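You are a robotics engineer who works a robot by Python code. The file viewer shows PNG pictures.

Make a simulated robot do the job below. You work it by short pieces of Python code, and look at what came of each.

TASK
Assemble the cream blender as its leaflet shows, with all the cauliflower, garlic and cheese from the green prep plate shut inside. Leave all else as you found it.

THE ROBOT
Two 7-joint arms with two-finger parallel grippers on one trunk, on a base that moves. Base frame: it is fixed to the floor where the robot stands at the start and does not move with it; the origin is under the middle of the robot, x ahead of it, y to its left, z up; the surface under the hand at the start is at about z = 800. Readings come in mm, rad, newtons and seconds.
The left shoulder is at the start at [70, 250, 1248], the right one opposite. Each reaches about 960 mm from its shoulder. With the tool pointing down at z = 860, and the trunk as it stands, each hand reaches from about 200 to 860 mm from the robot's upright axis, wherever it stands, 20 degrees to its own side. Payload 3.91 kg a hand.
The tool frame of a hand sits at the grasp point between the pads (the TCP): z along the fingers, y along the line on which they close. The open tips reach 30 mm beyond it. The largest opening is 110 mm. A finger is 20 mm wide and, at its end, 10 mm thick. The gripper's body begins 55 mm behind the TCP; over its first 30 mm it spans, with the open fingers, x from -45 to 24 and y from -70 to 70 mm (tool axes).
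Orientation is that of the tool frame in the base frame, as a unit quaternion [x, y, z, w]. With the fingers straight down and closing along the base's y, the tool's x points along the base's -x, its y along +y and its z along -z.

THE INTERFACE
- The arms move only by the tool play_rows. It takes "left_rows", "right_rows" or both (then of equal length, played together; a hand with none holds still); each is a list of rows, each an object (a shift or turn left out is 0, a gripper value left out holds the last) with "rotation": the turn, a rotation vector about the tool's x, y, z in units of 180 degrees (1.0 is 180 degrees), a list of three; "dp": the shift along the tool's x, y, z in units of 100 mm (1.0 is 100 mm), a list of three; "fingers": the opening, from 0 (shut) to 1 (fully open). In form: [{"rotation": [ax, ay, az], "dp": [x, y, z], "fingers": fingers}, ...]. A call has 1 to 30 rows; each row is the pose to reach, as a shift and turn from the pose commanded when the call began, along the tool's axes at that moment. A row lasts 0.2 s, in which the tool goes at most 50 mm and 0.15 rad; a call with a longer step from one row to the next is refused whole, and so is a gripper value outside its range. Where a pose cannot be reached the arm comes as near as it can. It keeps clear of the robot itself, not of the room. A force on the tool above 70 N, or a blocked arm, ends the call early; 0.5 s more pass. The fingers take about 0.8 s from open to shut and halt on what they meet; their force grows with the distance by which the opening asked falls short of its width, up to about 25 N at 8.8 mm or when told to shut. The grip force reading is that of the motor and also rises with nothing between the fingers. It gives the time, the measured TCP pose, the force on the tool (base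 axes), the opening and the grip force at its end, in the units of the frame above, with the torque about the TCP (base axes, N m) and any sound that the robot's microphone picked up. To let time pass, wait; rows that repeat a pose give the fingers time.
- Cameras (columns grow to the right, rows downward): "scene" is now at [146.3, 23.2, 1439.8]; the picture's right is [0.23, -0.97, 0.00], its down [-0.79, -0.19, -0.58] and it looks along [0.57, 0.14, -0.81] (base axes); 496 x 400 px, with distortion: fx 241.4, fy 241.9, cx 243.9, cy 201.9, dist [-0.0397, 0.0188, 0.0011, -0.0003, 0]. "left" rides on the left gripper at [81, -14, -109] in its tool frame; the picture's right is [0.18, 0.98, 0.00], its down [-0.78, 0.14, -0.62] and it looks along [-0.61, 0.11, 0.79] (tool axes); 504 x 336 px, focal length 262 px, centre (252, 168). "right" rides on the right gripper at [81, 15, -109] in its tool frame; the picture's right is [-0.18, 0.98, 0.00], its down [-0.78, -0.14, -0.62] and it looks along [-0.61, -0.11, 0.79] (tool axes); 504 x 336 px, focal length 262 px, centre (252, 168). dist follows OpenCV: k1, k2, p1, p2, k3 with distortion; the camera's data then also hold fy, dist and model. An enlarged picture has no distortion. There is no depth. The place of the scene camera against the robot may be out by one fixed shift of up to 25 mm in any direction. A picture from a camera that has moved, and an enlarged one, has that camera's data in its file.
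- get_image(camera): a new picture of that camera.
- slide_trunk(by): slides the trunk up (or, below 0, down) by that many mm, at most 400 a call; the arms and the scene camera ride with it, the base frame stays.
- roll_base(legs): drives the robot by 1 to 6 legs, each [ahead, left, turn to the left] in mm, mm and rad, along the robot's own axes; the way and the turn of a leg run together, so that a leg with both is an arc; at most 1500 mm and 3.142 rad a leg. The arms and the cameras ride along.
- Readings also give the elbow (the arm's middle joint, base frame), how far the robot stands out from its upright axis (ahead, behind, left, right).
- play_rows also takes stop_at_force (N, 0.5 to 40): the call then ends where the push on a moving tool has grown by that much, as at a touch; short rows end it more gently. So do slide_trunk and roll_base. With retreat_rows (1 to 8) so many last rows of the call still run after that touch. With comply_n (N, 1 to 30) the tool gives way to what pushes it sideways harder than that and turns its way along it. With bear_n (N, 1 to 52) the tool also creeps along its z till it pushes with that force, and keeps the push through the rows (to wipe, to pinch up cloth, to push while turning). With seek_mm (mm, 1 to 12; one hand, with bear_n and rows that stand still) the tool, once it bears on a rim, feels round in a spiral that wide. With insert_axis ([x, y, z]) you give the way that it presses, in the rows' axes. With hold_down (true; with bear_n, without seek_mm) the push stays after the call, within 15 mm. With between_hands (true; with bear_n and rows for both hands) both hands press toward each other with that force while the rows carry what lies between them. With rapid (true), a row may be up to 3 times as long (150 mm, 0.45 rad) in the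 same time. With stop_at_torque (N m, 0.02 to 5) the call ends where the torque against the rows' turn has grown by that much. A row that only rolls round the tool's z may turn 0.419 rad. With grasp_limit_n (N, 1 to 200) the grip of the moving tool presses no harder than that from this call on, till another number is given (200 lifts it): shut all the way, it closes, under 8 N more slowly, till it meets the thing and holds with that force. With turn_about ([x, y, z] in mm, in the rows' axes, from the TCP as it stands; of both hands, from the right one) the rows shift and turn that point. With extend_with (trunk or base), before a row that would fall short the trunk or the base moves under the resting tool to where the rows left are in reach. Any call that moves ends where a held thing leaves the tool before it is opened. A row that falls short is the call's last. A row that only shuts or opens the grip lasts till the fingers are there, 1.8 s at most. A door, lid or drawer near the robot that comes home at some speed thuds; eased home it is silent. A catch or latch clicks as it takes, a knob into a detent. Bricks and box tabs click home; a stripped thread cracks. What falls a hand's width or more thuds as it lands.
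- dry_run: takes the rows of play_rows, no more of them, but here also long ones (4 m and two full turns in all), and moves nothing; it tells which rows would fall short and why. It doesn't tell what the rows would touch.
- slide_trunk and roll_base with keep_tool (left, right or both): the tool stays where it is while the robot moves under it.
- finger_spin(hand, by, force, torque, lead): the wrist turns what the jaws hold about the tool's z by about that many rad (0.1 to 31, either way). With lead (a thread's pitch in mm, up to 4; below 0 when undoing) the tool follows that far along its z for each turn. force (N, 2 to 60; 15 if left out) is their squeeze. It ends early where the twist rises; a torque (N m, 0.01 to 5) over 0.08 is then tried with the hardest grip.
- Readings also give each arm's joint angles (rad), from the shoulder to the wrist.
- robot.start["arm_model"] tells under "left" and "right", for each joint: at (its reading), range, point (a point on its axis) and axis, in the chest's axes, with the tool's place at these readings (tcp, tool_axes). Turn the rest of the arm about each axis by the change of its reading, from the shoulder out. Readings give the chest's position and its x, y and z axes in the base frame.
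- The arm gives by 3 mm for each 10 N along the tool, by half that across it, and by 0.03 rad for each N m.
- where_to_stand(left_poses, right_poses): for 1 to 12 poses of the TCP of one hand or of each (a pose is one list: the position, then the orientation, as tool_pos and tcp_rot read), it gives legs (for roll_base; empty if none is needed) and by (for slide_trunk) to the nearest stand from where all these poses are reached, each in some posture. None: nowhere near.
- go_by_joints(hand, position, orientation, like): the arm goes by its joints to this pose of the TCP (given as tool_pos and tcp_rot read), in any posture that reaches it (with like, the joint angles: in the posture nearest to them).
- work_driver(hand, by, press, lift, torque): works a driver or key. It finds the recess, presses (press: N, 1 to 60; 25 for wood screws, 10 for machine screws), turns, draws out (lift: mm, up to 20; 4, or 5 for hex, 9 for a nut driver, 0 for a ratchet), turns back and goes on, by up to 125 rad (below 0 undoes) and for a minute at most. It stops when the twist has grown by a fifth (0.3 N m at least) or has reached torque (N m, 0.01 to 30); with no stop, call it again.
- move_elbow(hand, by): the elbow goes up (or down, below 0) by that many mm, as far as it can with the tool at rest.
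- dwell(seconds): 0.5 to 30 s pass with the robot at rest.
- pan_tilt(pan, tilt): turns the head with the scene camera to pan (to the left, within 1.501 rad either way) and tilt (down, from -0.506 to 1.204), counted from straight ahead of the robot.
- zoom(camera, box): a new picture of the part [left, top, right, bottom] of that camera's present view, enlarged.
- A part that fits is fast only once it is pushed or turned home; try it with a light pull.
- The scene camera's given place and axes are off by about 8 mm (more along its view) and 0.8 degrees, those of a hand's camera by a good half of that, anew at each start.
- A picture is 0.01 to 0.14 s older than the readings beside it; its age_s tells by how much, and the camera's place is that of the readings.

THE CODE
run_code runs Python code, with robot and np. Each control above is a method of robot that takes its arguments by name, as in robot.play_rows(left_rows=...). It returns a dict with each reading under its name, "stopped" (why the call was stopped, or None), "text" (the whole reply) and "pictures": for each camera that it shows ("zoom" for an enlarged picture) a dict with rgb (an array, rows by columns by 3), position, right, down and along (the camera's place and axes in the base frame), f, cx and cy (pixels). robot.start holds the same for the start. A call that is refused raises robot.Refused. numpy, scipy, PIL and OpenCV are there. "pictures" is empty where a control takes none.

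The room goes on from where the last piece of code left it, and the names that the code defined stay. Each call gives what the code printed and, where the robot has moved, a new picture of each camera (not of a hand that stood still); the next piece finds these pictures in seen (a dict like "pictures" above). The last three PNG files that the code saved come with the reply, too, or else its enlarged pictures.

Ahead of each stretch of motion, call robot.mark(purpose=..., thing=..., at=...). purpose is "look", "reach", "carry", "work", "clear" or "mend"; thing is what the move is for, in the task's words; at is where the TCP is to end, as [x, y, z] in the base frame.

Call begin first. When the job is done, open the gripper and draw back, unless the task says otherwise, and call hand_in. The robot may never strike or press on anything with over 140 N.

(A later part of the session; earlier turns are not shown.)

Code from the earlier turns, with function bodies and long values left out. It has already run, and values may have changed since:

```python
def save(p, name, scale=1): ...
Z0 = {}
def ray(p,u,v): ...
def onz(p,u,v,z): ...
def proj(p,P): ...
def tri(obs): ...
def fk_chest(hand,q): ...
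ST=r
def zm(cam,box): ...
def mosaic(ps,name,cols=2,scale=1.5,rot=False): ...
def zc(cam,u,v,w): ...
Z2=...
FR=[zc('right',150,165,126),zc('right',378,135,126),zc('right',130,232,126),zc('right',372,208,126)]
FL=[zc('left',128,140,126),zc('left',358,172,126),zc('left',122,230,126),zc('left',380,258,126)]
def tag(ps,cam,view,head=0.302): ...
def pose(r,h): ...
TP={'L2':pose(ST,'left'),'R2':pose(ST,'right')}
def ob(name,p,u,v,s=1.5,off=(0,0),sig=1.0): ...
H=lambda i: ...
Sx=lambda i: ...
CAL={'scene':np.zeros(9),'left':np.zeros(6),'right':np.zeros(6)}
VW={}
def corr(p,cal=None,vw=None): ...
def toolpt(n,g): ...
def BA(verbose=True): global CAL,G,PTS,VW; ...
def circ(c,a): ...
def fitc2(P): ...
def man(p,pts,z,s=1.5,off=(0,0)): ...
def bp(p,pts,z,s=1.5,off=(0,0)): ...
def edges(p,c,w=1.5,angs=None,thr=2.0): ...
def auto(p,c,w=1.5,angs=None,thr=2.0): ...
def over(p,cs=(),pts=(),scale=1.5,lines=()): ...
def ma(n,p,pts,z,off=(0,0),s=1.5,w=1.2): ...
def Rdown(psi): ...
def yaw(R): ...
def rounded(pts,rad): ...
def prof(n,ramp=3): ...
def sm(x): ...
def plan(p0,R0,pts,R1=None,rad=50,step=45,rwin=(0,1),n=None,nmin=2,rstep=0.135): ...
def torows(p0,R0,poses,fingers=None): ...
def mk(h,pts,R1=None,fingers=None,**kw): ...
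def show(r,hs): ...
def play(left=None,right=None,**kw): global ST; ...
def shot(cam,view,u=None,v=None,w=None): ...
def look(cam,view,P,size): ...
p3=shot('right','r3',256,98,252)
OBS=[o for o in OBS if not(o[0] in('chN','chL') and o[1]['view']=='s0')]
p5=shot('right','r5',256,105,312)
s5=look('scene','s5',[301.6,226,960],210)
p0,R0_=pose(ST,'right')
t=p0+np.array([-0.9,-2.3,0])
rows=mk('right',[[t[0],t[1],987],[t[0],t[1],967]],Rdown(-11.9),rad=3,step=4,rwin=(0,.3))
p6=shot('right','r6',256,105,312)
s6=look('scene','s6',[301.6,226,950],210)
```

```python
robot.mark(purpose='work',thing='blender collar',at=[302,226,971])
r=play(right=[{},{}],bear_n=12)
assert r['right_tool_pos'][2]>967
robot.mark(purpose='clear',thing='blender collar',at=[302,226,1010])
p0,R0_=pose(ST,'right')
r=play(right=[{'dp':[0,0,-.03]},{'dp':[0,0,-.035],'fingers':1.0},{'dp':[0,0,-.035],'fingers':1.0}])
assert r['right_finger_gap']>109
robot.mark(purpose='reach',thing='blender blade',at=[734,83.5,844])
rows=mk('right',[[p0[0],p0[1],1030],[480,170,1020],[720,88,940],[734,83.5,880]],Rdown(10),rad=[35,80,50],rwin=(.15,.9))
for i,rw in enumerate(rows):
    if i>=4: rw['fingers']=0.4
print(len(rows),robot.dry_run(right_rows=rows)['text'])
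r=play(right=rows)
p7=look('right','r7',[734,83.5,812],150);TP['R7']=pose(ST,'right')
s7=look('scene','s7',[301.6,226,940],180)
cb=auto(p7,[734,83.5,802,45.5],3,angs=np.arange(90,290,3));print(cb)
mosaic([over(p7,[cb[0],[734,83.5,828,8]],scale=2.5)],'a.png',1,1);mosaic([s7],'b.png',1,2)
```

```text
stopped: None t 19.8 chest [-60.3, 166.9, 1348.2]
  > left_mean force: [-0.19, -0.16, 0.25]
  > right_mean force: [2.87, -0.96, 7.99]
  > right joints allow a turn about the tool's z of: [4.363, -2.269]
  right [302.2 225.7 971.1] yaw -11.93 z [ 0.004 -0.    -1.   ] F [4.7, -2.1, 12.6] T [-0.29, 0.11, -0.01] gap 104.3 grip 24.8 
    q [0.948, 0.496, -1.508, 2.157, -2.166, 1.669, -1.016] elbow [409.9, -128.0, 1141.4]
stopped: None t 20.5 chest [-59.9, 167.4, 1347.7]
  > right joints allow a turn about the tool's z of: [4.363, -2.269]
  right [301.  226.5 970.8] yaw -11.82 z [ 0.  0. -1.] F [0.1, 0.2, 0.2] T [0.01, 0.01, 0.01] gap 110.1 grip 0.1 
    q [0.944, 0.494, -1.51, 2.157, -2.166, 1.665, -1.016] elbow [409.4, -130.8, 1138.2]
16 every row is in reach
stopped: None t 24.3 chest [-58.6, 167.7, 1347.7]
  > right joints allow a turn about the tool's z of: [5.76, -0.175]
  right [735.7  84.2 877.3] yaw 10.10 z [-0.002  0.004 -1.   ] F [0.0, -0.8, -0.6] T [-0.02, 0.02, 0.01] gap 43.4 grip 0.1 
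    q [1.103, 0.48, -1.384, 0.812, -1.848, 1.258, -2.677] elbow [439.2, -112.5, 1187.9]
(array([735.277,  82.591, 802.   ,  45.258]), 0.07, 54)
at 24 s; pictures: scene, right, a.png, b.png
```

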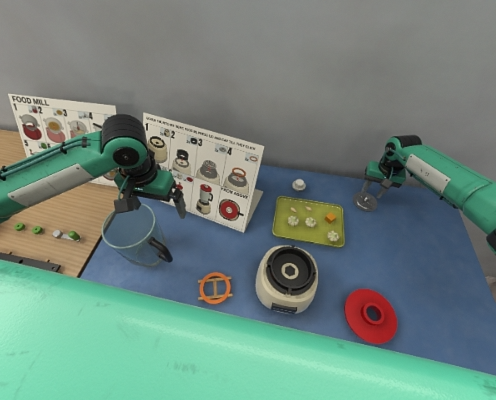

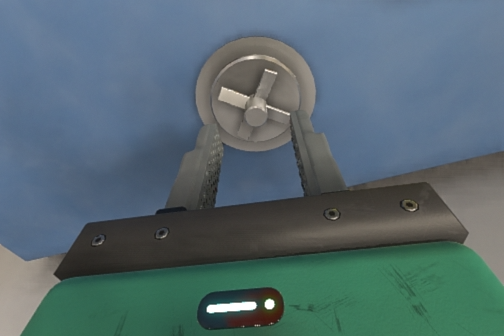

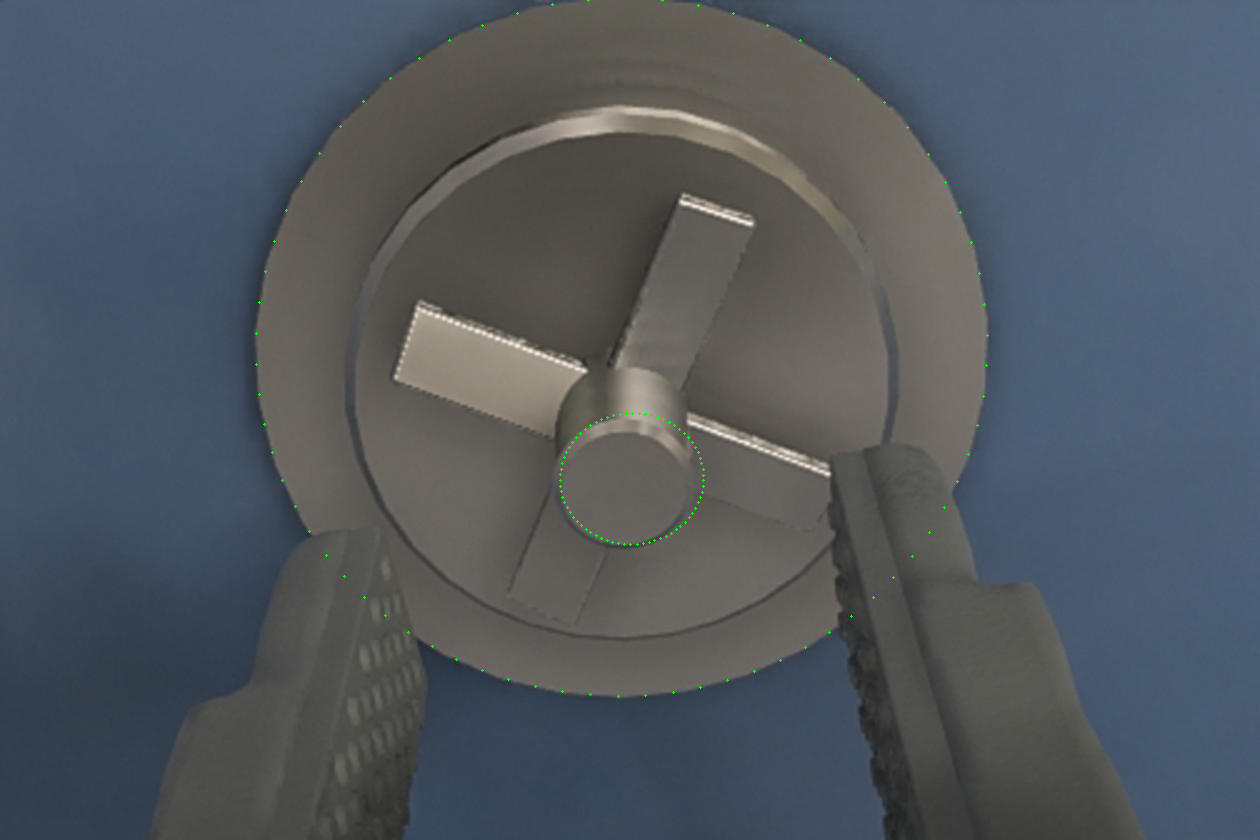

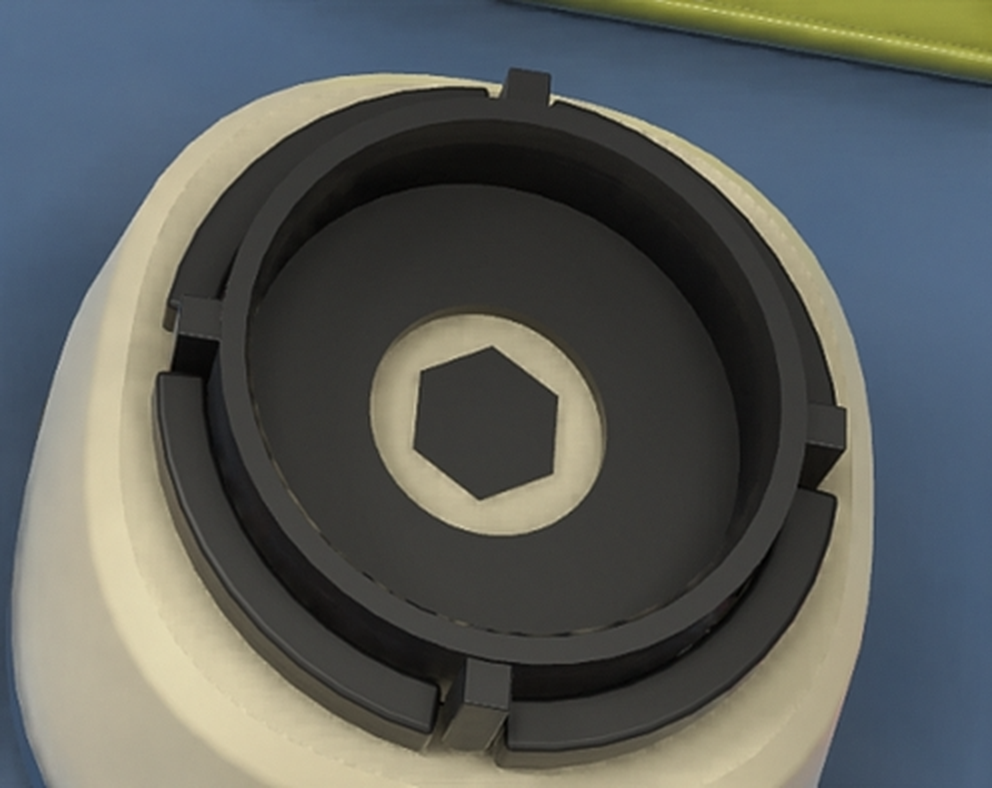

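```python
a,b=corr(p7),corr(Z2['blade'])
for u,v in [((418,306),(455,358)),((395,379),(478,334)),((682,200),(323,341)),((752,225),(291,325)),((626,488),(400,239))]:
    print(tri([(a,u[0]/2.5,u[1]/2.5),(b,v[0]/1.5,v[1]/1.5)]))
for zz in (808,811,814,817): print(zz,bp(p7,[(682,200),(752,225),(508,598),(577,625)],zz,2.5).mean(0))
for zz in (826,829,832): print(zz,bp(p7,[(626,488)],zz,2.5))
for zz in (804,807): print(man(p7,[(356,385),(620,133),(887,370),(620,635)],zz,2.5),man(p7,[(346,385),(620,105),(898,370),(620,639)],zz,2.5))
print(auto(s7,[301,226,953,52.5],2),auto(s7,[301,226,953,48],2))
```

```text
(array([721.671,  58.788, 808.021]), [0.13890666038163887, 0.13890666038172786])
(array([729.477,  55.896, 810.788]), [0.24977092151222186, 0.24977092151216299])
(array([709.106,  89.23 , 809.508]), [0.2455410704685872, 0.24554107046858245])
(array([712.599,  97.212, 806.857]), [0.008850638832698068, 0.008850638832773872])
(array([736.486,  82.961, 824.923]), [0.06251137698204931, 0.06251137698208122])
808 [736.924  82.734 808.   ]
811 [735.547  82.686 811.   ]
814 [734.171  82.639 814.   ]
817 [732.794  82.591 817.   ]
826 [[735.91   82.886 826.   ]]
829 [[734.401  82.83  829.   ]]
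832 [[732.892  82.775 832.   ]]
(array([736.24 ,  82.595, 804.   ,  32.871]), 0.003149676073253005) (array([735.571,  82.627, 804.   ,  34.132]), 0.05456459746651632)
(array([734.904,  82.55 , 807.   ,  32.342]), 0.0030989408570079036) (array([734.242,  82.582, 807.   ,  33.584]), 0.05571940270197118)
(array([302.54 , 225.32 , 953.   ,  52.809]), 0.06, 100) (array([302.432, 225.3  , 953.   ,  48.212]), 0.04, 118)
at 24 s; pictures: none, as the robot has not moved
```

```python
rows=mk('right',[[735.2,83.6,844.5]],Rdown(10),step=12)
r=play(right=rows,stop_at_force=6)
assert r['stopped'] is None
r=play(right=[{'fingers':0.0}])
assert 11<r['right_finger_gap']<19
zpick=r['right_tool_pos'][2]
robot.mark(purpose='carry',thing='blender blade',at=[302,226,972])
rows=mk('right',[[730,85,930],[430,185,1040],[304,225,1035],[302,226,1007]],Rdown(15),rad=[55,70,22],rwin=(.1,.9))
print(len(rows),robot.dry_run(right_rows=rows)['text'])
r=play(right=rows)
p8=shot('right','r8',256,100,276);TP['R8']=pose(ST,'right')
s8=look('scene','s8',[301.6,226,960],180)
mosaic([over(p8,[[301.6,226,953,52.5]],scale=2.5)],'a.png',1,1);mosaic([s8],'b.png',1,2)
```

```text
stopped: None t 26.1 chest [-58.7, 167.9, 1347.7]
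  > right joints allow a turn about the tool's z of: [5.76, -0.175]
  right [733.1  82.9 844.6] yaw 9.98 z [-0.002  0.004 -1.   ] F [0.4, 0.4, -1.2] T [0.01, 0.02, 0.02] gap 43.4 grip 0.0 
    q [1.07, 0.435, -1.388, 0.716, -1.845, 1.206, -2.723] elbow [432.2, -95.3, 1174.1]
stopped: None t 26.9 chest [-58.5, 167.9, 1347.7]
  > left_mean force: [0.03, -0.14, 0.09]
  > right_mean force: [-0.35, 0.63, 0.61]
  > right joints allow a turn about the tool's z of: [5.76, -0.175]
  right [733.6  83.1 844.7] yaw 10.10 z [ 0.    -0.004 -1.   ] F [-0.5, 1.5, 0.1] T [0.07, 0.02, 0.02] gap 15.3 grip 25.0 
    q [1.073, 0.431, -1.393, 0.716, -1.85, 1.208, -2.719] elbow [434.9, -95.7, 1174.1]
16 every row is in reach
stopped: None t 30.5 chest [-60.8, 167.8, 1347.6]
  > right joints allow a turn about the tool's z of: [4.538, -1.745]
  right [ 303.7  226.4 1006.8] yaw 14.93 z [-0.001  0.004 -1.   ] F [1.0, -0.1, -2.2] T [0.03, 0.03, 0.01] gap 15.3 grip 25.7 
    q [1.049, 0.499, -1.515, 2.204, -2.061, 1.674, -1.431] elbow [428.9, -125.2, 1167.6]
at 31 s; pictures: scene, right, a.png, b.png
```

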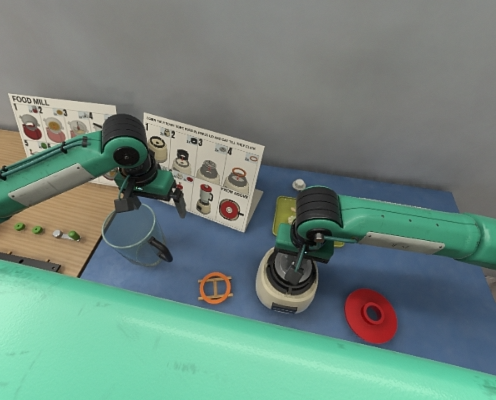

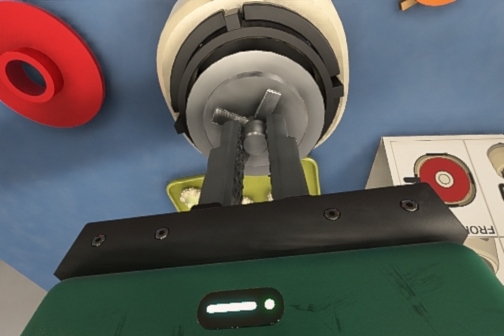

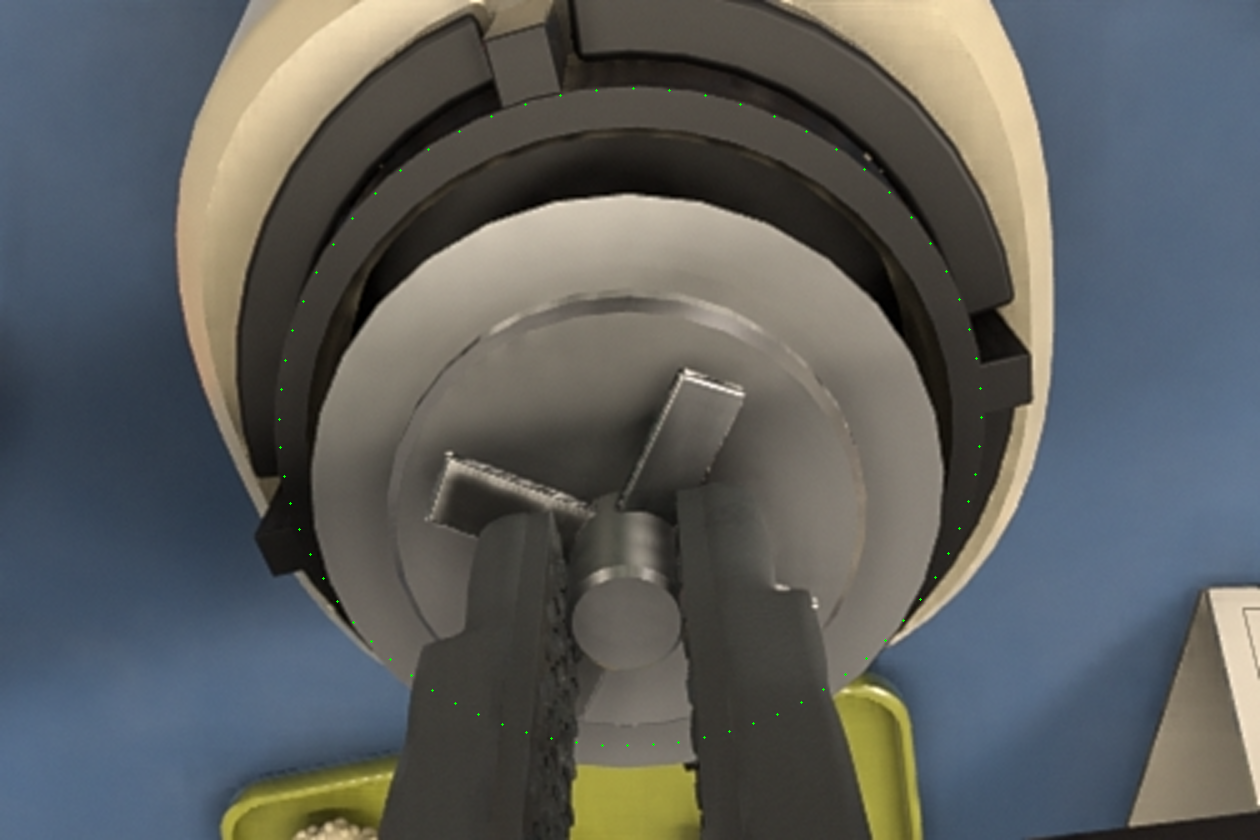

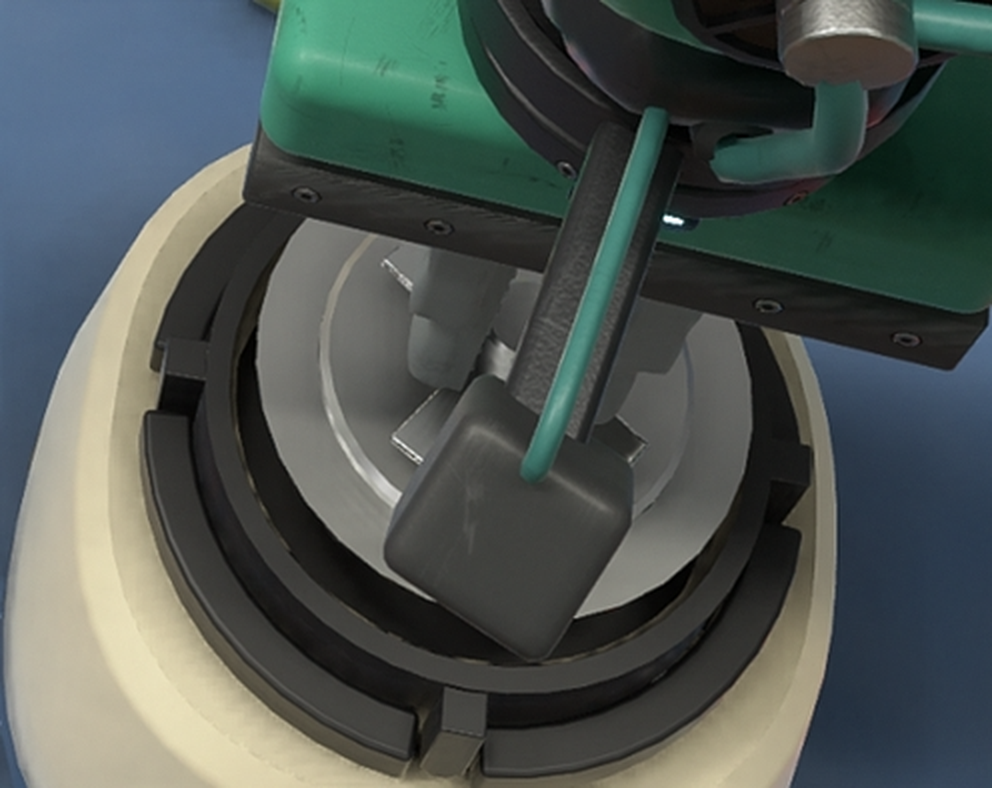

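```python
def autoR(p,c,w=2,angs=None,thr=2.0):
    # circle of known radius: the height follows from its size
    a,e,n=auto(p,c,w,angs,thr);o=corr(p)['position'];k=c[3]/a[3]
    return np.r_[o+(a[:3]-o)*k,c[3]],e,n
A=np.arange(110,290,3)
cc=autoR(p8,[301.6,226,953,52.5],2,A);cb=autoR(p8,[305,226,964,45.3],2.5,A);print(cc,cb)
cs=auto(s8,[301.6,226,953,52.5],2.5,A);bs=auto(s8,[305,226,964,45.3],3,np.r_[80:170:3,215:310:3]);print(cs,bs)
d=cc[0]-cb[0];print(d,cs[0]-bs[0])
assert np.hypot(*d[:2])<6 and np.hypot(*(d-(cs[0]-bs[0]))[:2])<1.5
p0,R0_=pose(ST,'right');t=p0[:2]+d[:2]
rows=mk('right',[[t[0],t[1],1002],[t[0],t[1],968]],Rdown(15),rad=3,step=5,rwin=(0,.3))
r=play(right=rows,stop_at_force=4)
p9=shot('right','r9',256,110,300)
mosaic([p9],'a.png',1,2)
print(autoR(p9,[301.6,226,953,52.5],2,A),autoR(p9,[301.6,226,929,45.3],2,np.arange(150,240,3)))
```

```text
(array([301.054, 225.805, 955.27 ,  52.5  ]), 0.05, 55) (array([304.185, 225.552, 964.698,  45.3  ]), 0.06, 60)
(array([302.515, 225.265, 953.   ,  52.874]), 0.05, 56) (array([305.072, 225.135, 964.   ,  45.563]), 0.09, 62)
[-3.131  0.253 -9.428  7.2  ] [ -2.557   0.13  -11.      7.312]
stopped: stopped in row 10 (right hand): the force on the tool changed by as much as was asked; the commanded pose now lies on the row's line, as far along as the tool got t 33.1 chest [-60.9, 167.9, 1347.5]
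  > right joints allow a turn about the tool's z of: [4.712, -1.745]
  > stopped in row 10 (right hand): the force on the tool changed by as much as was asked; the commanded pose now lies on the row's line, as far along as the tool got
  right [299.9 226.2 974.6] yaw 14.93 z [-0.002 -0.    -1.   ] F [-0.7, 0.9, -1.4] T [0.01, -0.03, -0.02] gap 15.3 grip 25.2 
    q [1.007, 0.496, -1.564, 2.166, -2.131, 1.627, -1.445] elbow [421.1, -128.9, 1153.7]
(array([300.146, 225.633, 954.847,  52.5  ]), 0.06, 57) (array([298.224, 225.46 , 954.358,  45.3  ]), 0.04, 30)
at 33 s; pictures: scene, right, a.png
```

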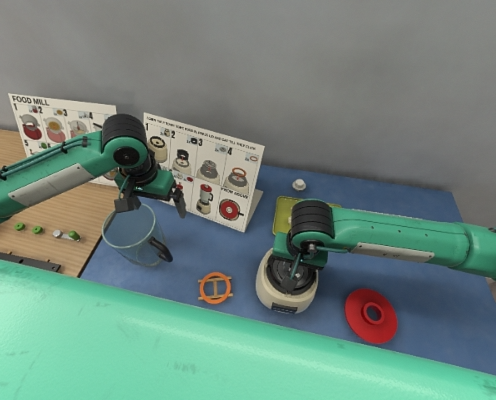

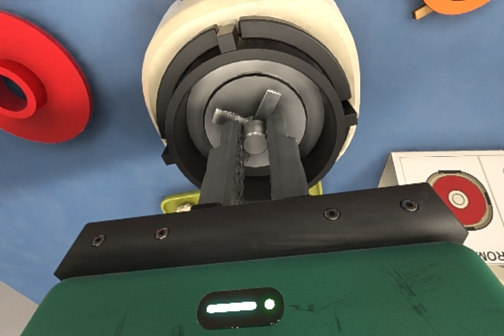

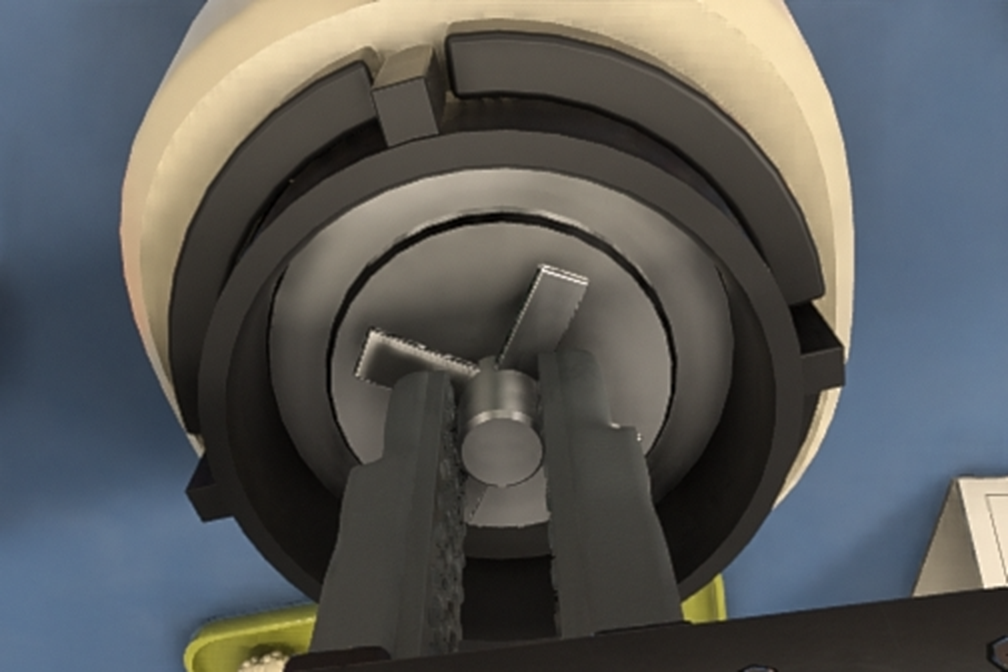

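```python
P=bp(Z2['gasket'],[(168,805),(572,758),(170,1017),(591,966)],806,off=Sx(2));print(P)
dd=(P[0]-P[1])+(P[2]-P[3]);psig=np.degrees(np.arctan2(dd[1],dd[0]))-90;print(psig)
print('handle',bp(Z2['pitcher'],[(1225,915),(1300,975),(1335,1015)],970,off=Sx(3)),bp(Z2['pitcher'],[(1365,1075)],880,off=Sx(3)))
cg=auto(Z2['gasket'],[192.5,399,810,45],2)[0];print(cg)
assert 20<psig<55
r=play(right=[{'dp':[0,0,.012]},{'dp':[0,0,.012],'fingers':0.33}])
assert r['right_finger_gap']>25
robot.mark(purpose='reach',thing='blender gasket',at=[192.5,399,838])
p0,_=pose(ST,'right')
N=14
rr=mk('right',[[p0[0],p0[1],1040],[560,60,1000]],Rdown(15),rad=45,n=N)
lr=mk('left',[[cg[0]+2,cg[1]+5,1060],[cg[0],cg[1],872]],Rdown(psig),rad=60,n=N,rwin=(0,.8))
print(robot.dry_run(right_rows=rr,left_rows=lr)['text'])
r=play(left=lr,right=rr)
p10=look('left','l10',cg[:3],200);TP['L10']=pose(ST,'left')
s10=look('scene','s10',[301.6,226,940],160)
mosaic([over(p10,[cg],scale=2.5)],'a.png',1,1);mosaic([s10],'b.png',1,2)
```

```text
[[182.239 453.446 806.   ]
 [240.99  372.896 806.   ]
 [141.85  423.918 806.   ]
 [200.669 343.25  806.   ]]
36.10184728417644
handle [[182.978 571.765 970.   ]
 [178.278 533.498 970.   ]
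 [172.734 513.329 970.   ]] [[177.535 532.649 880.   ]]
[191.696 398.773 810.     45.203]
stopped: None t 33.9 chest [-61.2, 167.9, 1347.6]
  > right joints allow a turn about the tool's z of: [4.712, -1.745]
  right [299.8 228.  974.2] yaw 14.93 z [-0.002 -0.    -1.   ] F [-0.4, 0.8, 1.9] T [0.0, -0.02, 0.0] gap 36.1 grip 0.0 
    q [1.005, 0.494, -1.564, 2.166, -2.131, 1.628, -1.445] elbow [421.4, -123.3, 1157.0]
every row is in reach
stopped: None t 37.9 chest [-59.7, 167.1, 1347.0]
  > left joints allow a turn about the tool's z of: [5.411, -2.443]
  > right joints allow a turn about the tool's z of: [5.585, -0.698]
  left [192.7 397.3 871.1] yaw 36.25 z [-0.006 -0.002 -1.   ] F [0.5, 0.0, -0.3] T [0.0, -0.01, -0.02] gap 110.2 grip 0.0 
    q [0.623, 0.747, -1.48, 2.19, 0.686, -1.511, 1.766] elbow [20.9, 724.4, 1098.5]
  right [560.1  59.3 999.2] yaw 14.93 z [-0.002  0.002 -1.   ] F [0.4, -0.6, 0.5] T [0.01, -0.04, -0.02] gap 36.1 grip 0.0 
    q [1.129, 0.915, -1.395, 1.782, -1.869, 1.454, -2.236] elbow [395.4, -273.4, 1242.1]
at 38 s; pictures: scene, right, left, a.png, b.png
```

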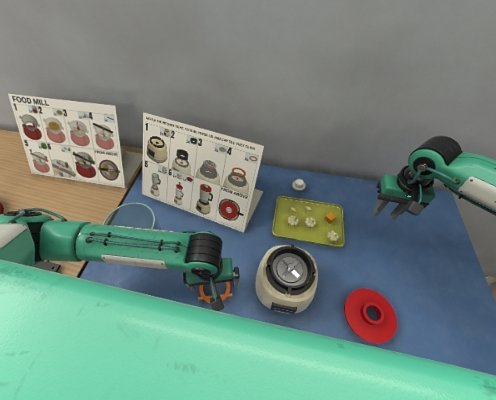

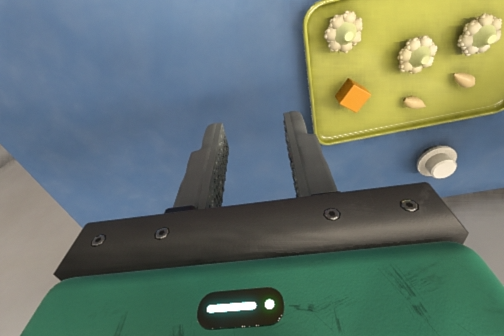

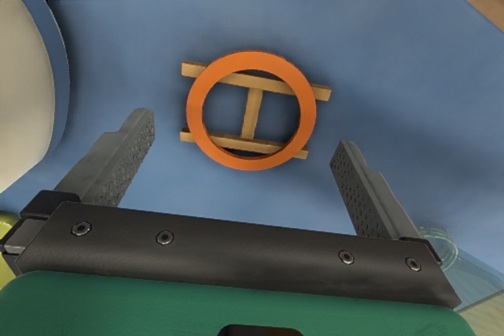

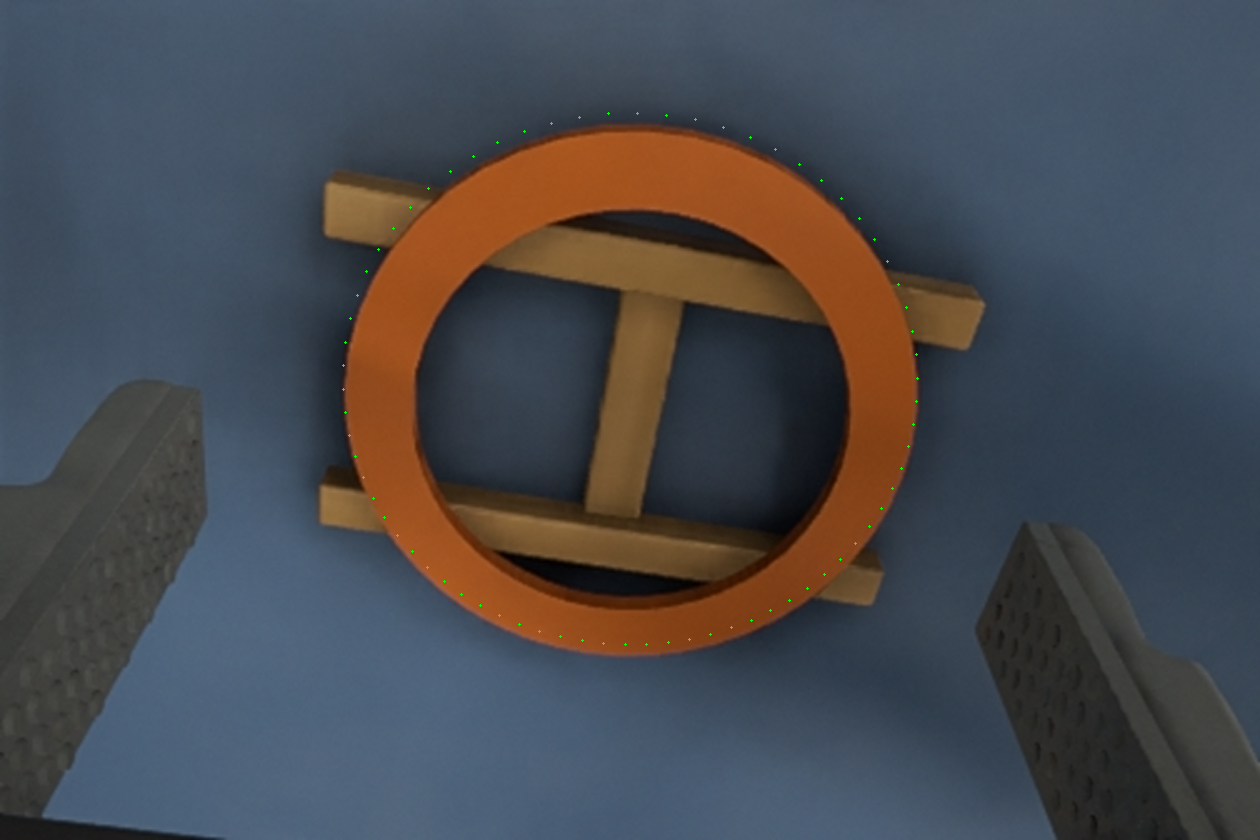

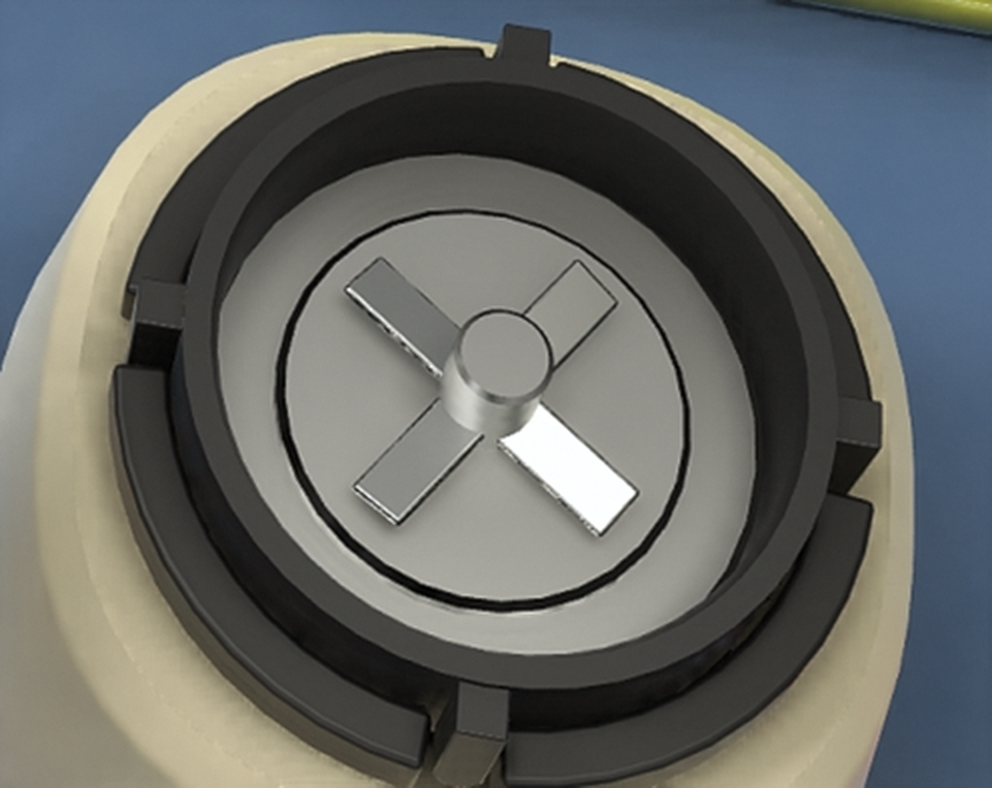

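```python
for i,(a,b) in enumerate([((326,182),(591,982)),((324,236),(589,949)),((986,303),(170,1032)),((969,349),(169,999)),((320,485),(573,773)),((319,524),(570,742)),((884,572),(168,821)),((872,605),(167,789))]):
    ob('rail%d'%i,p10,*a,2.5);ob('rail%d'%i,Z2['gasket'],*b,off=Sx(2))
# own-finger pictures need no per-view pose correction
_corr0=corr
for p in FR+FL: p['own']=True
FRo={id(p):dict(p) for p in FR+FL}
for p in FR+FL: p['own']=False
OBS=[(o[0],FRo[id(o[1])],*o[2:]) if (not isinstance(o[0],str) and id(o[1]) in FRo) else o for o in OBS]
def corr(p,cal=None,vw=None): return _corr0(p,cal,{} if p.get('own') else vw)
for n,p,T in (('R2',FR[0],'R2'),('R3',p3,'R3'),('R5',p5,'R5'),('R8',p8,'R8'),('L2',FL[0],'L2'),('L10',p10,'L10')):
    print(n,TP[T][1].T@(p['position']-TP[T][0]),TP[T][1].T@p['along'],TP[T][1].T@p['right'])
pr10=shot('right','r10',404,75,200);pr10b=shot('right','r10',437,162,90)
BA(False)
for k in CAL: print(k,np.degrees(CAL[k][:3]),CAL[k][3:])
print(G,VW['l10']);print(np.array([PTS['rail%d'%i] for i in range(8)]))
top_o=[(345,390),(630,131),(917,390),(630,656)];top_i=[(415,400),(630,209),(851,400),(630,609)]
for zz in (806,808,810,812):
    print(man(p10,top_o,zz,2.5)[0],man(p10,top_i,zz,2.5)[0],man(Z2['gasket'],[(186,890),(380,692),(561,875),(370,1078)],zz,off=Sx(2))[0])
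q=corr(p10);A_=onz(q,630/2.5,609/2.5,810);o,d=ray(q,630/2.5,596/2.5);k=np.linalg.norm(A_[:2]-o[:2])/np.linalg.norm(d[:2]);print('thick',810-(o+k*d)[2])
s10b=look('scene','s10',[192,398,850],190)
mosaic([s10b],'a.png',1,2);mosaic([pr10],'b.png',1,2.5)
```

```text
R2 [  80.268   16.342 -111.745] [-0.606 -0.109  0.788] [-0.176  0.984  0.001]
R3 [  79.913   15.836 -110.758] [-0.606 -0.106  0.788] [-0.176  0.984 -0.003]
R5 [  81.564   14.295 -109.099] [-0.604 -0.108  0.79 ] [-0.177  0.984 -0.   ]
R8 [  80.372   14.745 -110.384] [-0.604 -0.11   0.789] [-0.179  0.984 -0.   ]
L2 [  79.834  -15.476 -108.645] [-0.605  0.11   0.788] [0.18  0.984 0.   ]
L10 [  78.846  -13.981 -107.478] [-0.605  0.108  0.788] [0.179 0.984 0.002]
scene [-0.207 -0.085 -0.387] [-1.109  2.263 -2.057 -9.528  1.622 -4.309]
left [0.337 0.01  0.215] [ 3.225 -2.728 -0.688]
right [ 0.214  0.079 -0.29 ] [-3.815  1.013 -2.704]
[  9.68   55.918  30.018  23.61   25.246  45.984 -64.194] [-0.002  0.001 -0.001 -0.399 -1.94  -0.285]
[[197.902 341.815 805.135]
 [204.197 346.211 805.275]
 [139.185 422.045 806.551]
 [145.238 426.798 805.89 ]
 [238.16  371.157 805.9  ]
 [244.322 375.695 806.185]
 [179.324 451.215 806.608]
 [185.731 456.448 805.266]]
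[193.333 400.569 806.     46.386] [193.037 400.705 806.     35.594] [192.814 400.04  806.     45.481]
[192.635 399.84  808.     45.845] [192.343 399.974 808.     35.179] [192.437 399.563 808.     45.358]
[191.938 399.111 810.     45.304] [191.648 399.243 810.     34.764] [192.06  399.087 810.     45.235]
[191.24  398.381 812.     44.764] [190.954 398.512 812.     34.349] [191.682 398.61  812.     45.112]
thick 4.060918515817775
at 38 s; pictures: a.png, b.png
```

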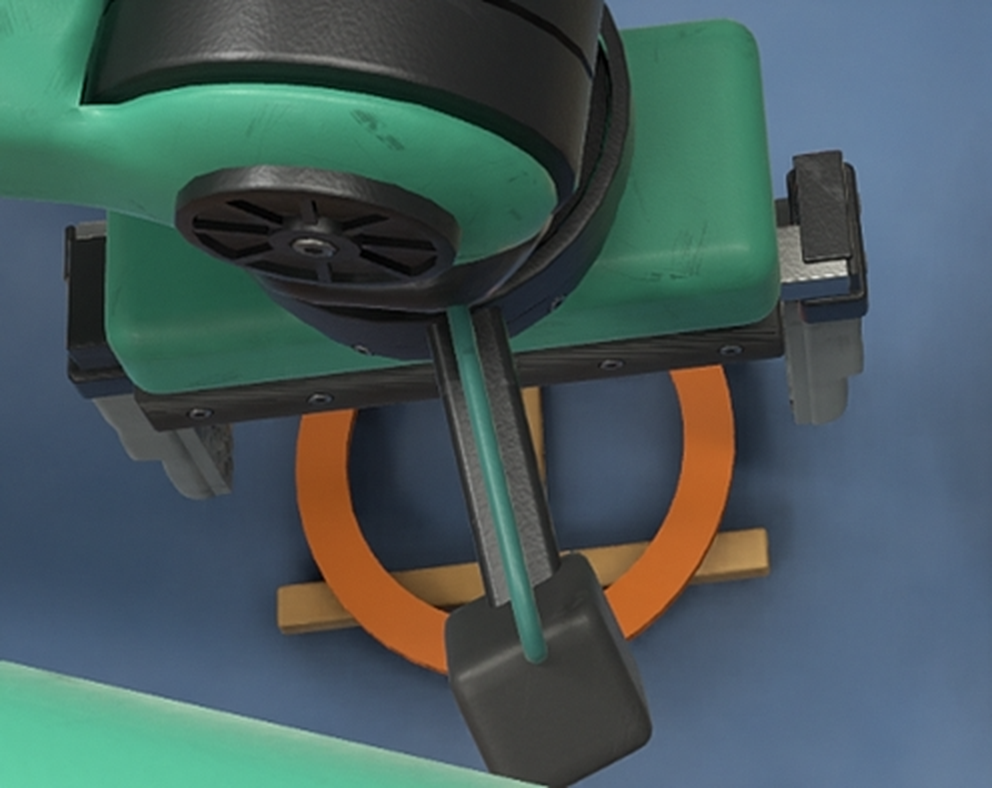

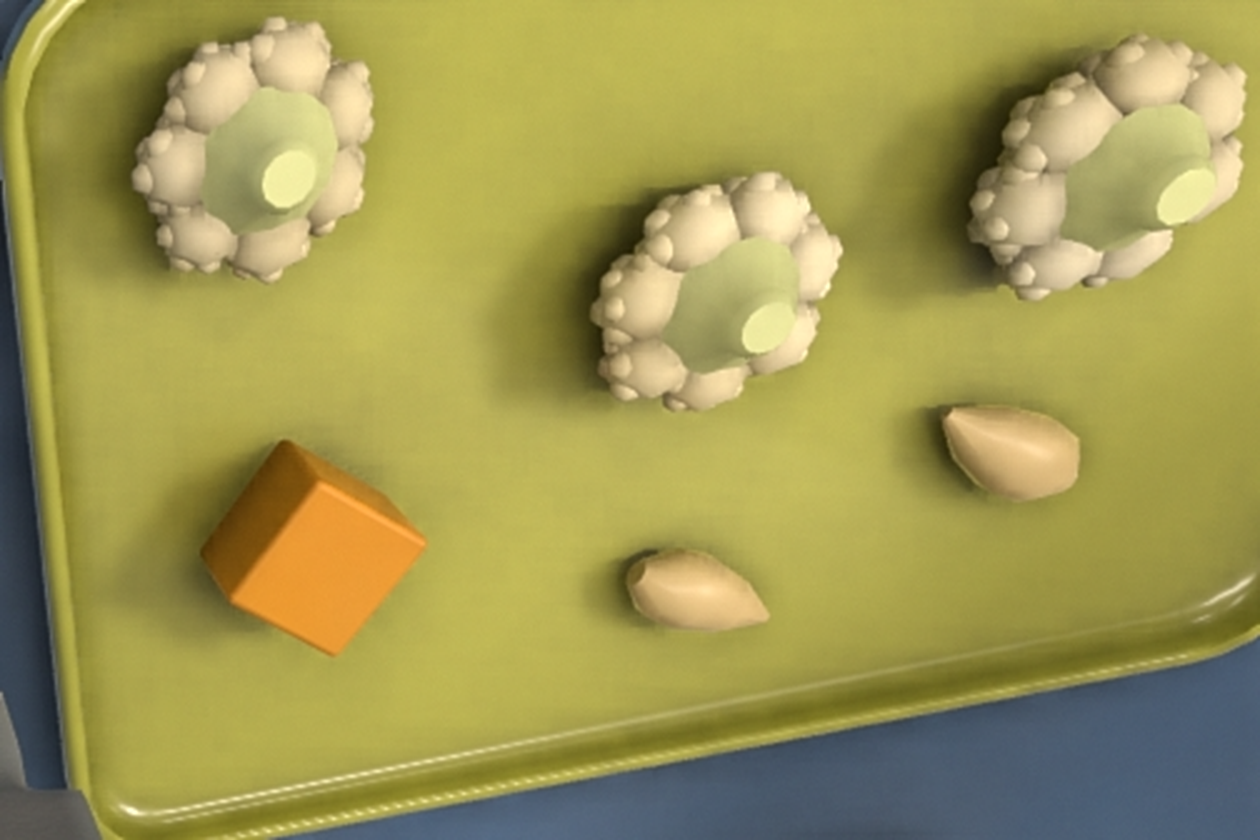

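```python
HE={}
for h,p,T in (('right',FRo[id(FR[0])],'R2'),('left',FRo[id(FL[0])],'L2')):
    q=corr(p);HE[h]=(TP[T][1].T@(q['position']-TP[T][0]),TP[T][1].T@np.stack([q['right'],q['down'],q['along']],1));print(HE[h][0])
def corr(p,cal=None,vw=None):
    if 'tool' in p and cal is None:
        t,R=p['tool'];c,M=HE[p['cam']];M=R@M
        q=dict(p);q.update(position=t+R@c,right=M[:,0],down=M[:,1],along=M[:,2]);return q
    return _corr0(p,cal,{} if p.get('own') else vw)
def shot(cam,view,u=None,v=None,w=None):
    p=robot.get_image(camera=cam)['pictures'][cam] if u is None else zc(cam,u,v,w)
    tag([p],cam,view,ST['robot x, y, heading'][2])
    if cam!='scene': p['tool']=pose(ST,cam)
    return p
p10['tool']=TP['L10'];cg=autoR(p10,np.r_[man(p10,top_o,811,2.5)[0][:3],45.2],1)[0];print(cg)
p5t=dict(p5,tool=TP['R5']);c=autoR(p5t,[303,228,976,52.5],2.5,np.arange(60,280,3))[0];print('check: collar in hand',TP['R5'][1].T@(c[:3]-TP['R5'][0]))
assert abs(cg[2]-811)<2
rows=mk('left',[[cg[0],cg[1],cg[2]-6+30]],Rdown(psig),step=10)
r=play(left=rows,stop_at_force=5)
assert r['stopped'] is None
p11=look('left','l11',cg[:3],190);c=autoR(p11,cg,2.5)[0];t,R=pose(ST,'left');rel=R.T@(c[:3]-t);print('gasket top in tool',rel)
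mosaic([over(p11,[c],scale=2.5)],'a.png',1,1)
assert 21.5<rel[2]<26 and abs(rel[0])<3
r=play(left=[{'fingers':0.0}],grasp_limit_n=10)
assert 86<r['left_finger_gap']<92
robot.mark(purpose='carry',thing='blender gasket',at=[301,226,985])
rows=mk('left',[[cg[0],cg[1],1000],[295,235,1022],[301,226,993]],Rdown(psig),rad=[60,25])
print(len(rows),robot.dry_run(left_rows=rows)['text'])
r=play(left=rows)
p12=shot('left','l12',250,120,300);s12=look('scene','s12',[301.6,226,960],170)
mosaic([over(p12,[[301,226,954,52.5]],scale=2.5)],'a.png',1,1);mosaic([s12],'b.png',1,2)
```

```text
[  81.794   12.741 -114.501]
[  82.945  -12.766 -107.509]
[192.066 399.83  812.087  45.2  ]
check: collar in hand [ 1.08   0.009 14.804]
stopped: None t 39.7 chest [-59.8, 167.1, 1347.1]
  > left joints allow a turn about the tool's z of: [5.411, -2.443]
  left [189.5 400.4 837.2] yaw 36.11 z [ 0.003  0.003 -1.   ] F [0.7, -0.6, -0.5] T [0.02, 0.01, 0.0] gap 110.2 grip 0.1 
    q [0.581, 0.744, -1.499, 2.122, 0.628, -1.445, 1.744] elbow [14.4, 720.1, 1090.5]
gasket top in tool [-1.013 -2.621 25.346]
stopped: None t 41.1 chest [-59.7, 167.0, 1347.1]
  > left_mean force: [0.05, 0.01, 0.52]
  > right_mean force: [0.13, -0.07, 0.14]
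  > left joints allow a turn about the tool's z of: [5.411, -2.443]
  left [189.6 400.1 837.2] yaw 35.75 z [ 0.003  0.005 -1.   ] F [0.8, 0.1, 2.2] T [0.01, 0.01, -0.02] gap 89.7 grip 9.0 
    q [0.581, 0.744, -1.501, 2.122, 0.625, -1.447, 1.74] elbow [10.8, 720.7, 1087.9]
11 every row is in reach
stopped: None t 43.8 chest [-58.5, 165.9, 1347.9]
  > left joints allow a turn about the tool's z of: [5.236, -1.047]
  left [303.5 226.4 993.5] yaw 36.22 z [ 0.001 -0.002 -1.   ] F [0.1, -0.7, -0.5] T [0.0, 0.01, -0.01] gap 89.8 grip 8.9 
    q [1.0, 0.211, -1.511, 1.998, 1.026, -1.73, 2.051] elbow [225.5, 587.9, 1139.8]
at 44 s; pictures: scene, left, a.png, b.png
```

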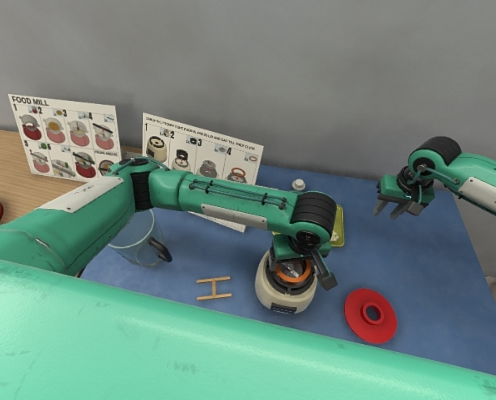

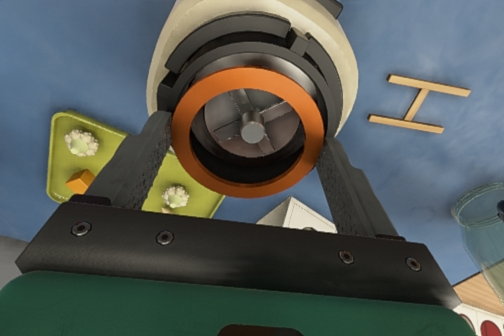

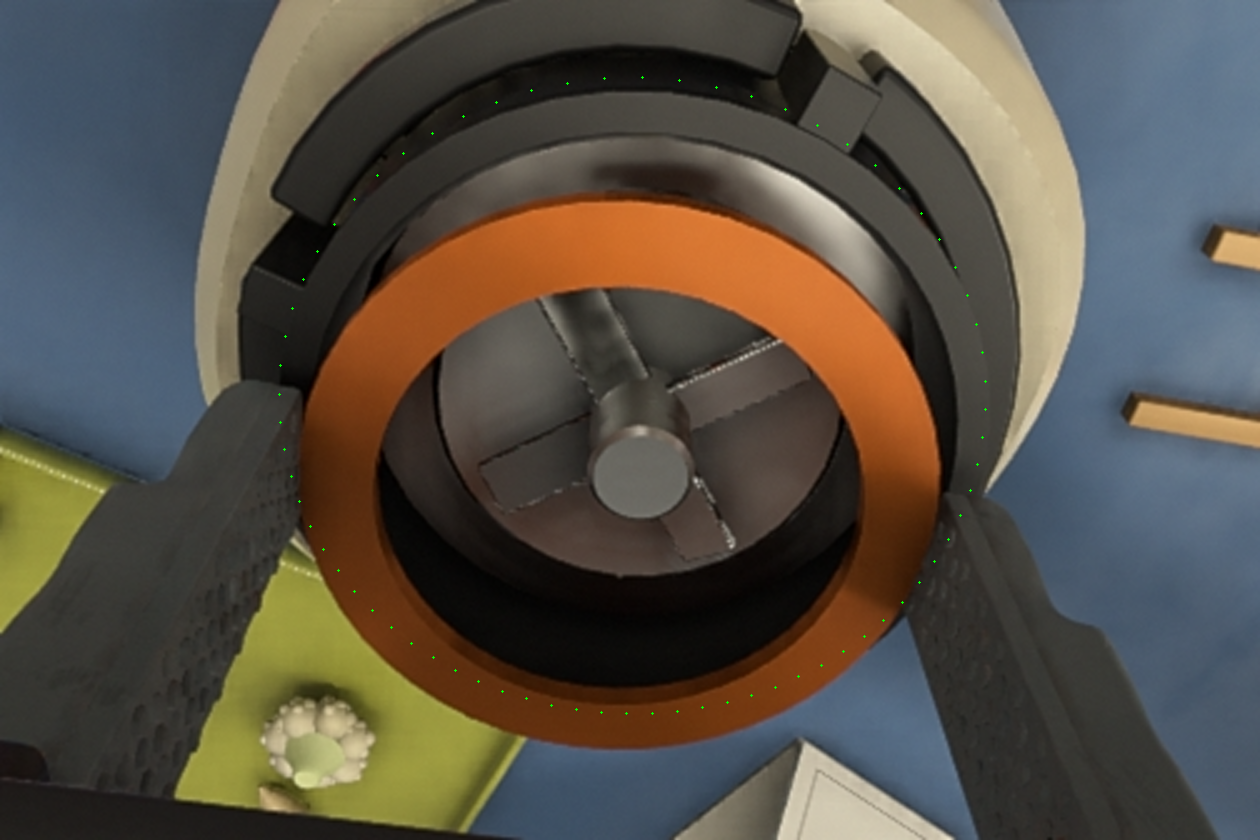

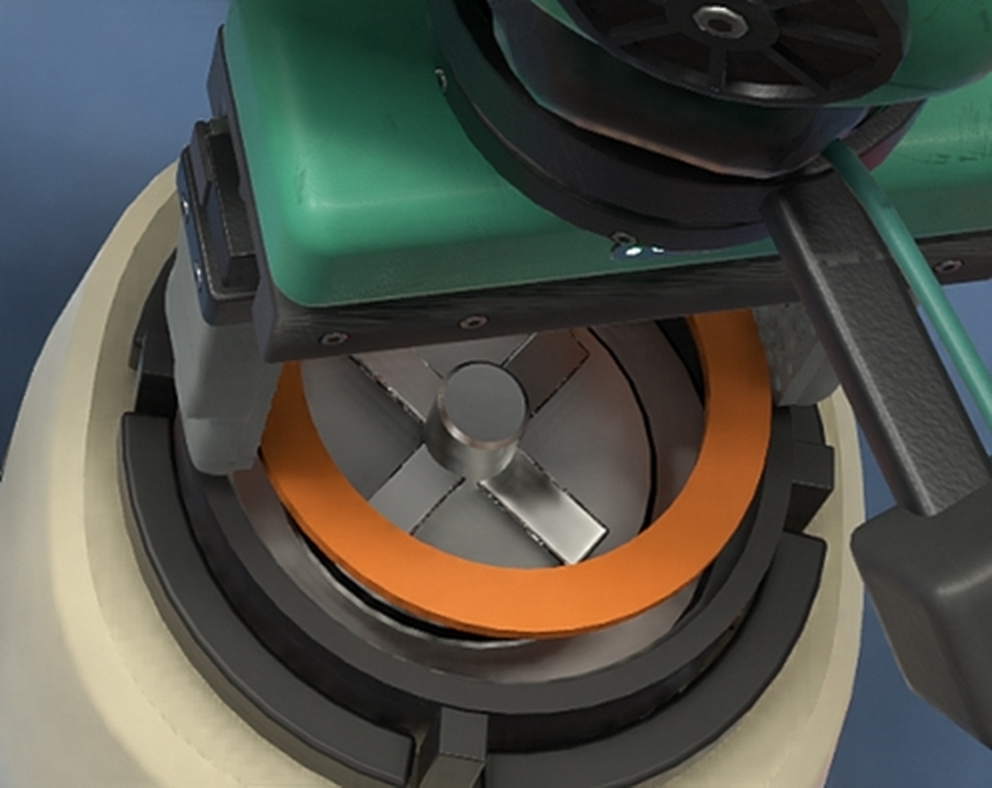

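```python
A=np.arange(126,306,3)
def gas_meas(p,cc0,cb0):
    t,R=p['tool'];g0=t+R@np.array([-1,0,25.3])
    g=autoR(p,np.r_[g0,45.2],1.2,np.r_[-50:170:3,260:310:3])
    cc=autoR(p,cc0,1.5,A)
    return g,cc
m=man(p12,[(630,91),(400,191),(900,198),(990,400),(305,290)],955,2.5)[0]
g,cc=gas_meas(p12,np.r_[m[:3],52.5],None);print(g,cc)
zc_=cc[0][2]
print('post',man(p12,[(593,475),(641,436),(689,475),(641,518)],zc_+2,2.5)[0],'boss',man(p12,[(441,400),(500,530),(625,576),(770,530),(838,420)],zc_-19.5,2.5)[0])
print('scene: collar',auto(s12,[302,225,954,52.5],2.5,np.arange(140,280,3)),'gasket',auto(s12,man(s12,[(304,400),(530,567),(706,410),(400,528)],968,2)[0],1.5,np.arange(130,300,3)))
print('s10 collar',auto(s10,[302,225,954,52.5],2.5),'boss',man(s10,[(287,385),(465,213),(685,420),(500,600)],934.5,2)[0],'post',man(s10,[(458,350),(502,311),(548,357),(505,397)],956,2)[0])
```

```text
(array([304.424, 226.802, 967.686,  45.2  ]), 0.08, 88) (array([301.566, 226.868, 956.618,  52.5  ]), 0.05, 54)
post [300.781 227.538 958.618   7.064] boss [301.179 227.799 937.118  32.606]
scene: collar (array([301.931, 225.683, 954.   ,  52.738]), 0.06, 47) gasket (array([303.839, 225.962, 968.   ,  35.002]), 0.04, 54)
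s10 collar (array([302.012, 225.853, 954.   ,  52.688]), 0.07, 105) boss [301.335 226.287 934.5    32.897] post [301.164 226.828 956.      7.206]
at 44 s; pictures: none, as the robot has not moved
```

```python
p0,R0_=pose(ST,'left');t=p0[:2]+np.array([-2.8,0.5])
rows=mk('left',[[t[0],t[1],990],[t[0],t[1],986.8]],None,rad=2,step=3)
r=play(left=rows,stop_at_force=3)
p13=shot('left','l13',250,120,300);s13=look('scene','s13',[301.6,226,960],170)
g,cc=gas_meas(p13,cc[0],None);print(g,cc,'gasket-collar',g[0]-cc[0])
a=auto(s13,[302,225.7,954,52.6],2,np.arange(140,280,3));b=auto(s13,[301.5,226.2,961.3,35],2,np.arange(130,300,3));print(a,b,b[0]-a[0])
mosaic([over(p13,[g[0],cc[0]],scale=2.5)],'a.png',1,1)
```

```text
stopped: stopped in row 4 (left hand): the force on the tool changed by as much as was asked; the commanded pose now lies on the row's line, as far along as the tool got t 45.4 chest [-58.5, 165.8, 1347.9]
  > left joints allow a turn about the tool's z of: [5.236, -1.222]
  > stopped in row 4 (left hand): the force on the tool changed by as much as was asked; the commanded pose now lies on the row's line, as far along as the tool got
  left [301.3 224.9 986.7] yaw 36.22 z [ 0.001 -0.002 -1.   ] F [-0.3, -0.7, 0.1] T [0.01, -0.03, 0.04] gap 89.8 grip 9.1 
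    q [0.99, 0.215, -1.52, 1.998, 1.012, -1.723, 2.053] elbow [220.1, 587.5, 1129.9]
(array([302.3  , 225.346, 961.059,  45.2  ]), 0.07, 89) (array([302.463, 225.578, 957.65 ,  52.5  ]), 0.09, 44) gasket-collar [-0.163 -0.232  3.409 -7.3  ]
(array([301.83 , 225.743, 954.   ,  52.709]), 0.04, 47) (array([300.6  , 225.687, 961.3  ,  35.039]), 0.05, 57) [ -1.23   -0.056   7.3   -17.67 ]
at 45 s; pictures: scene, left, a.png
```

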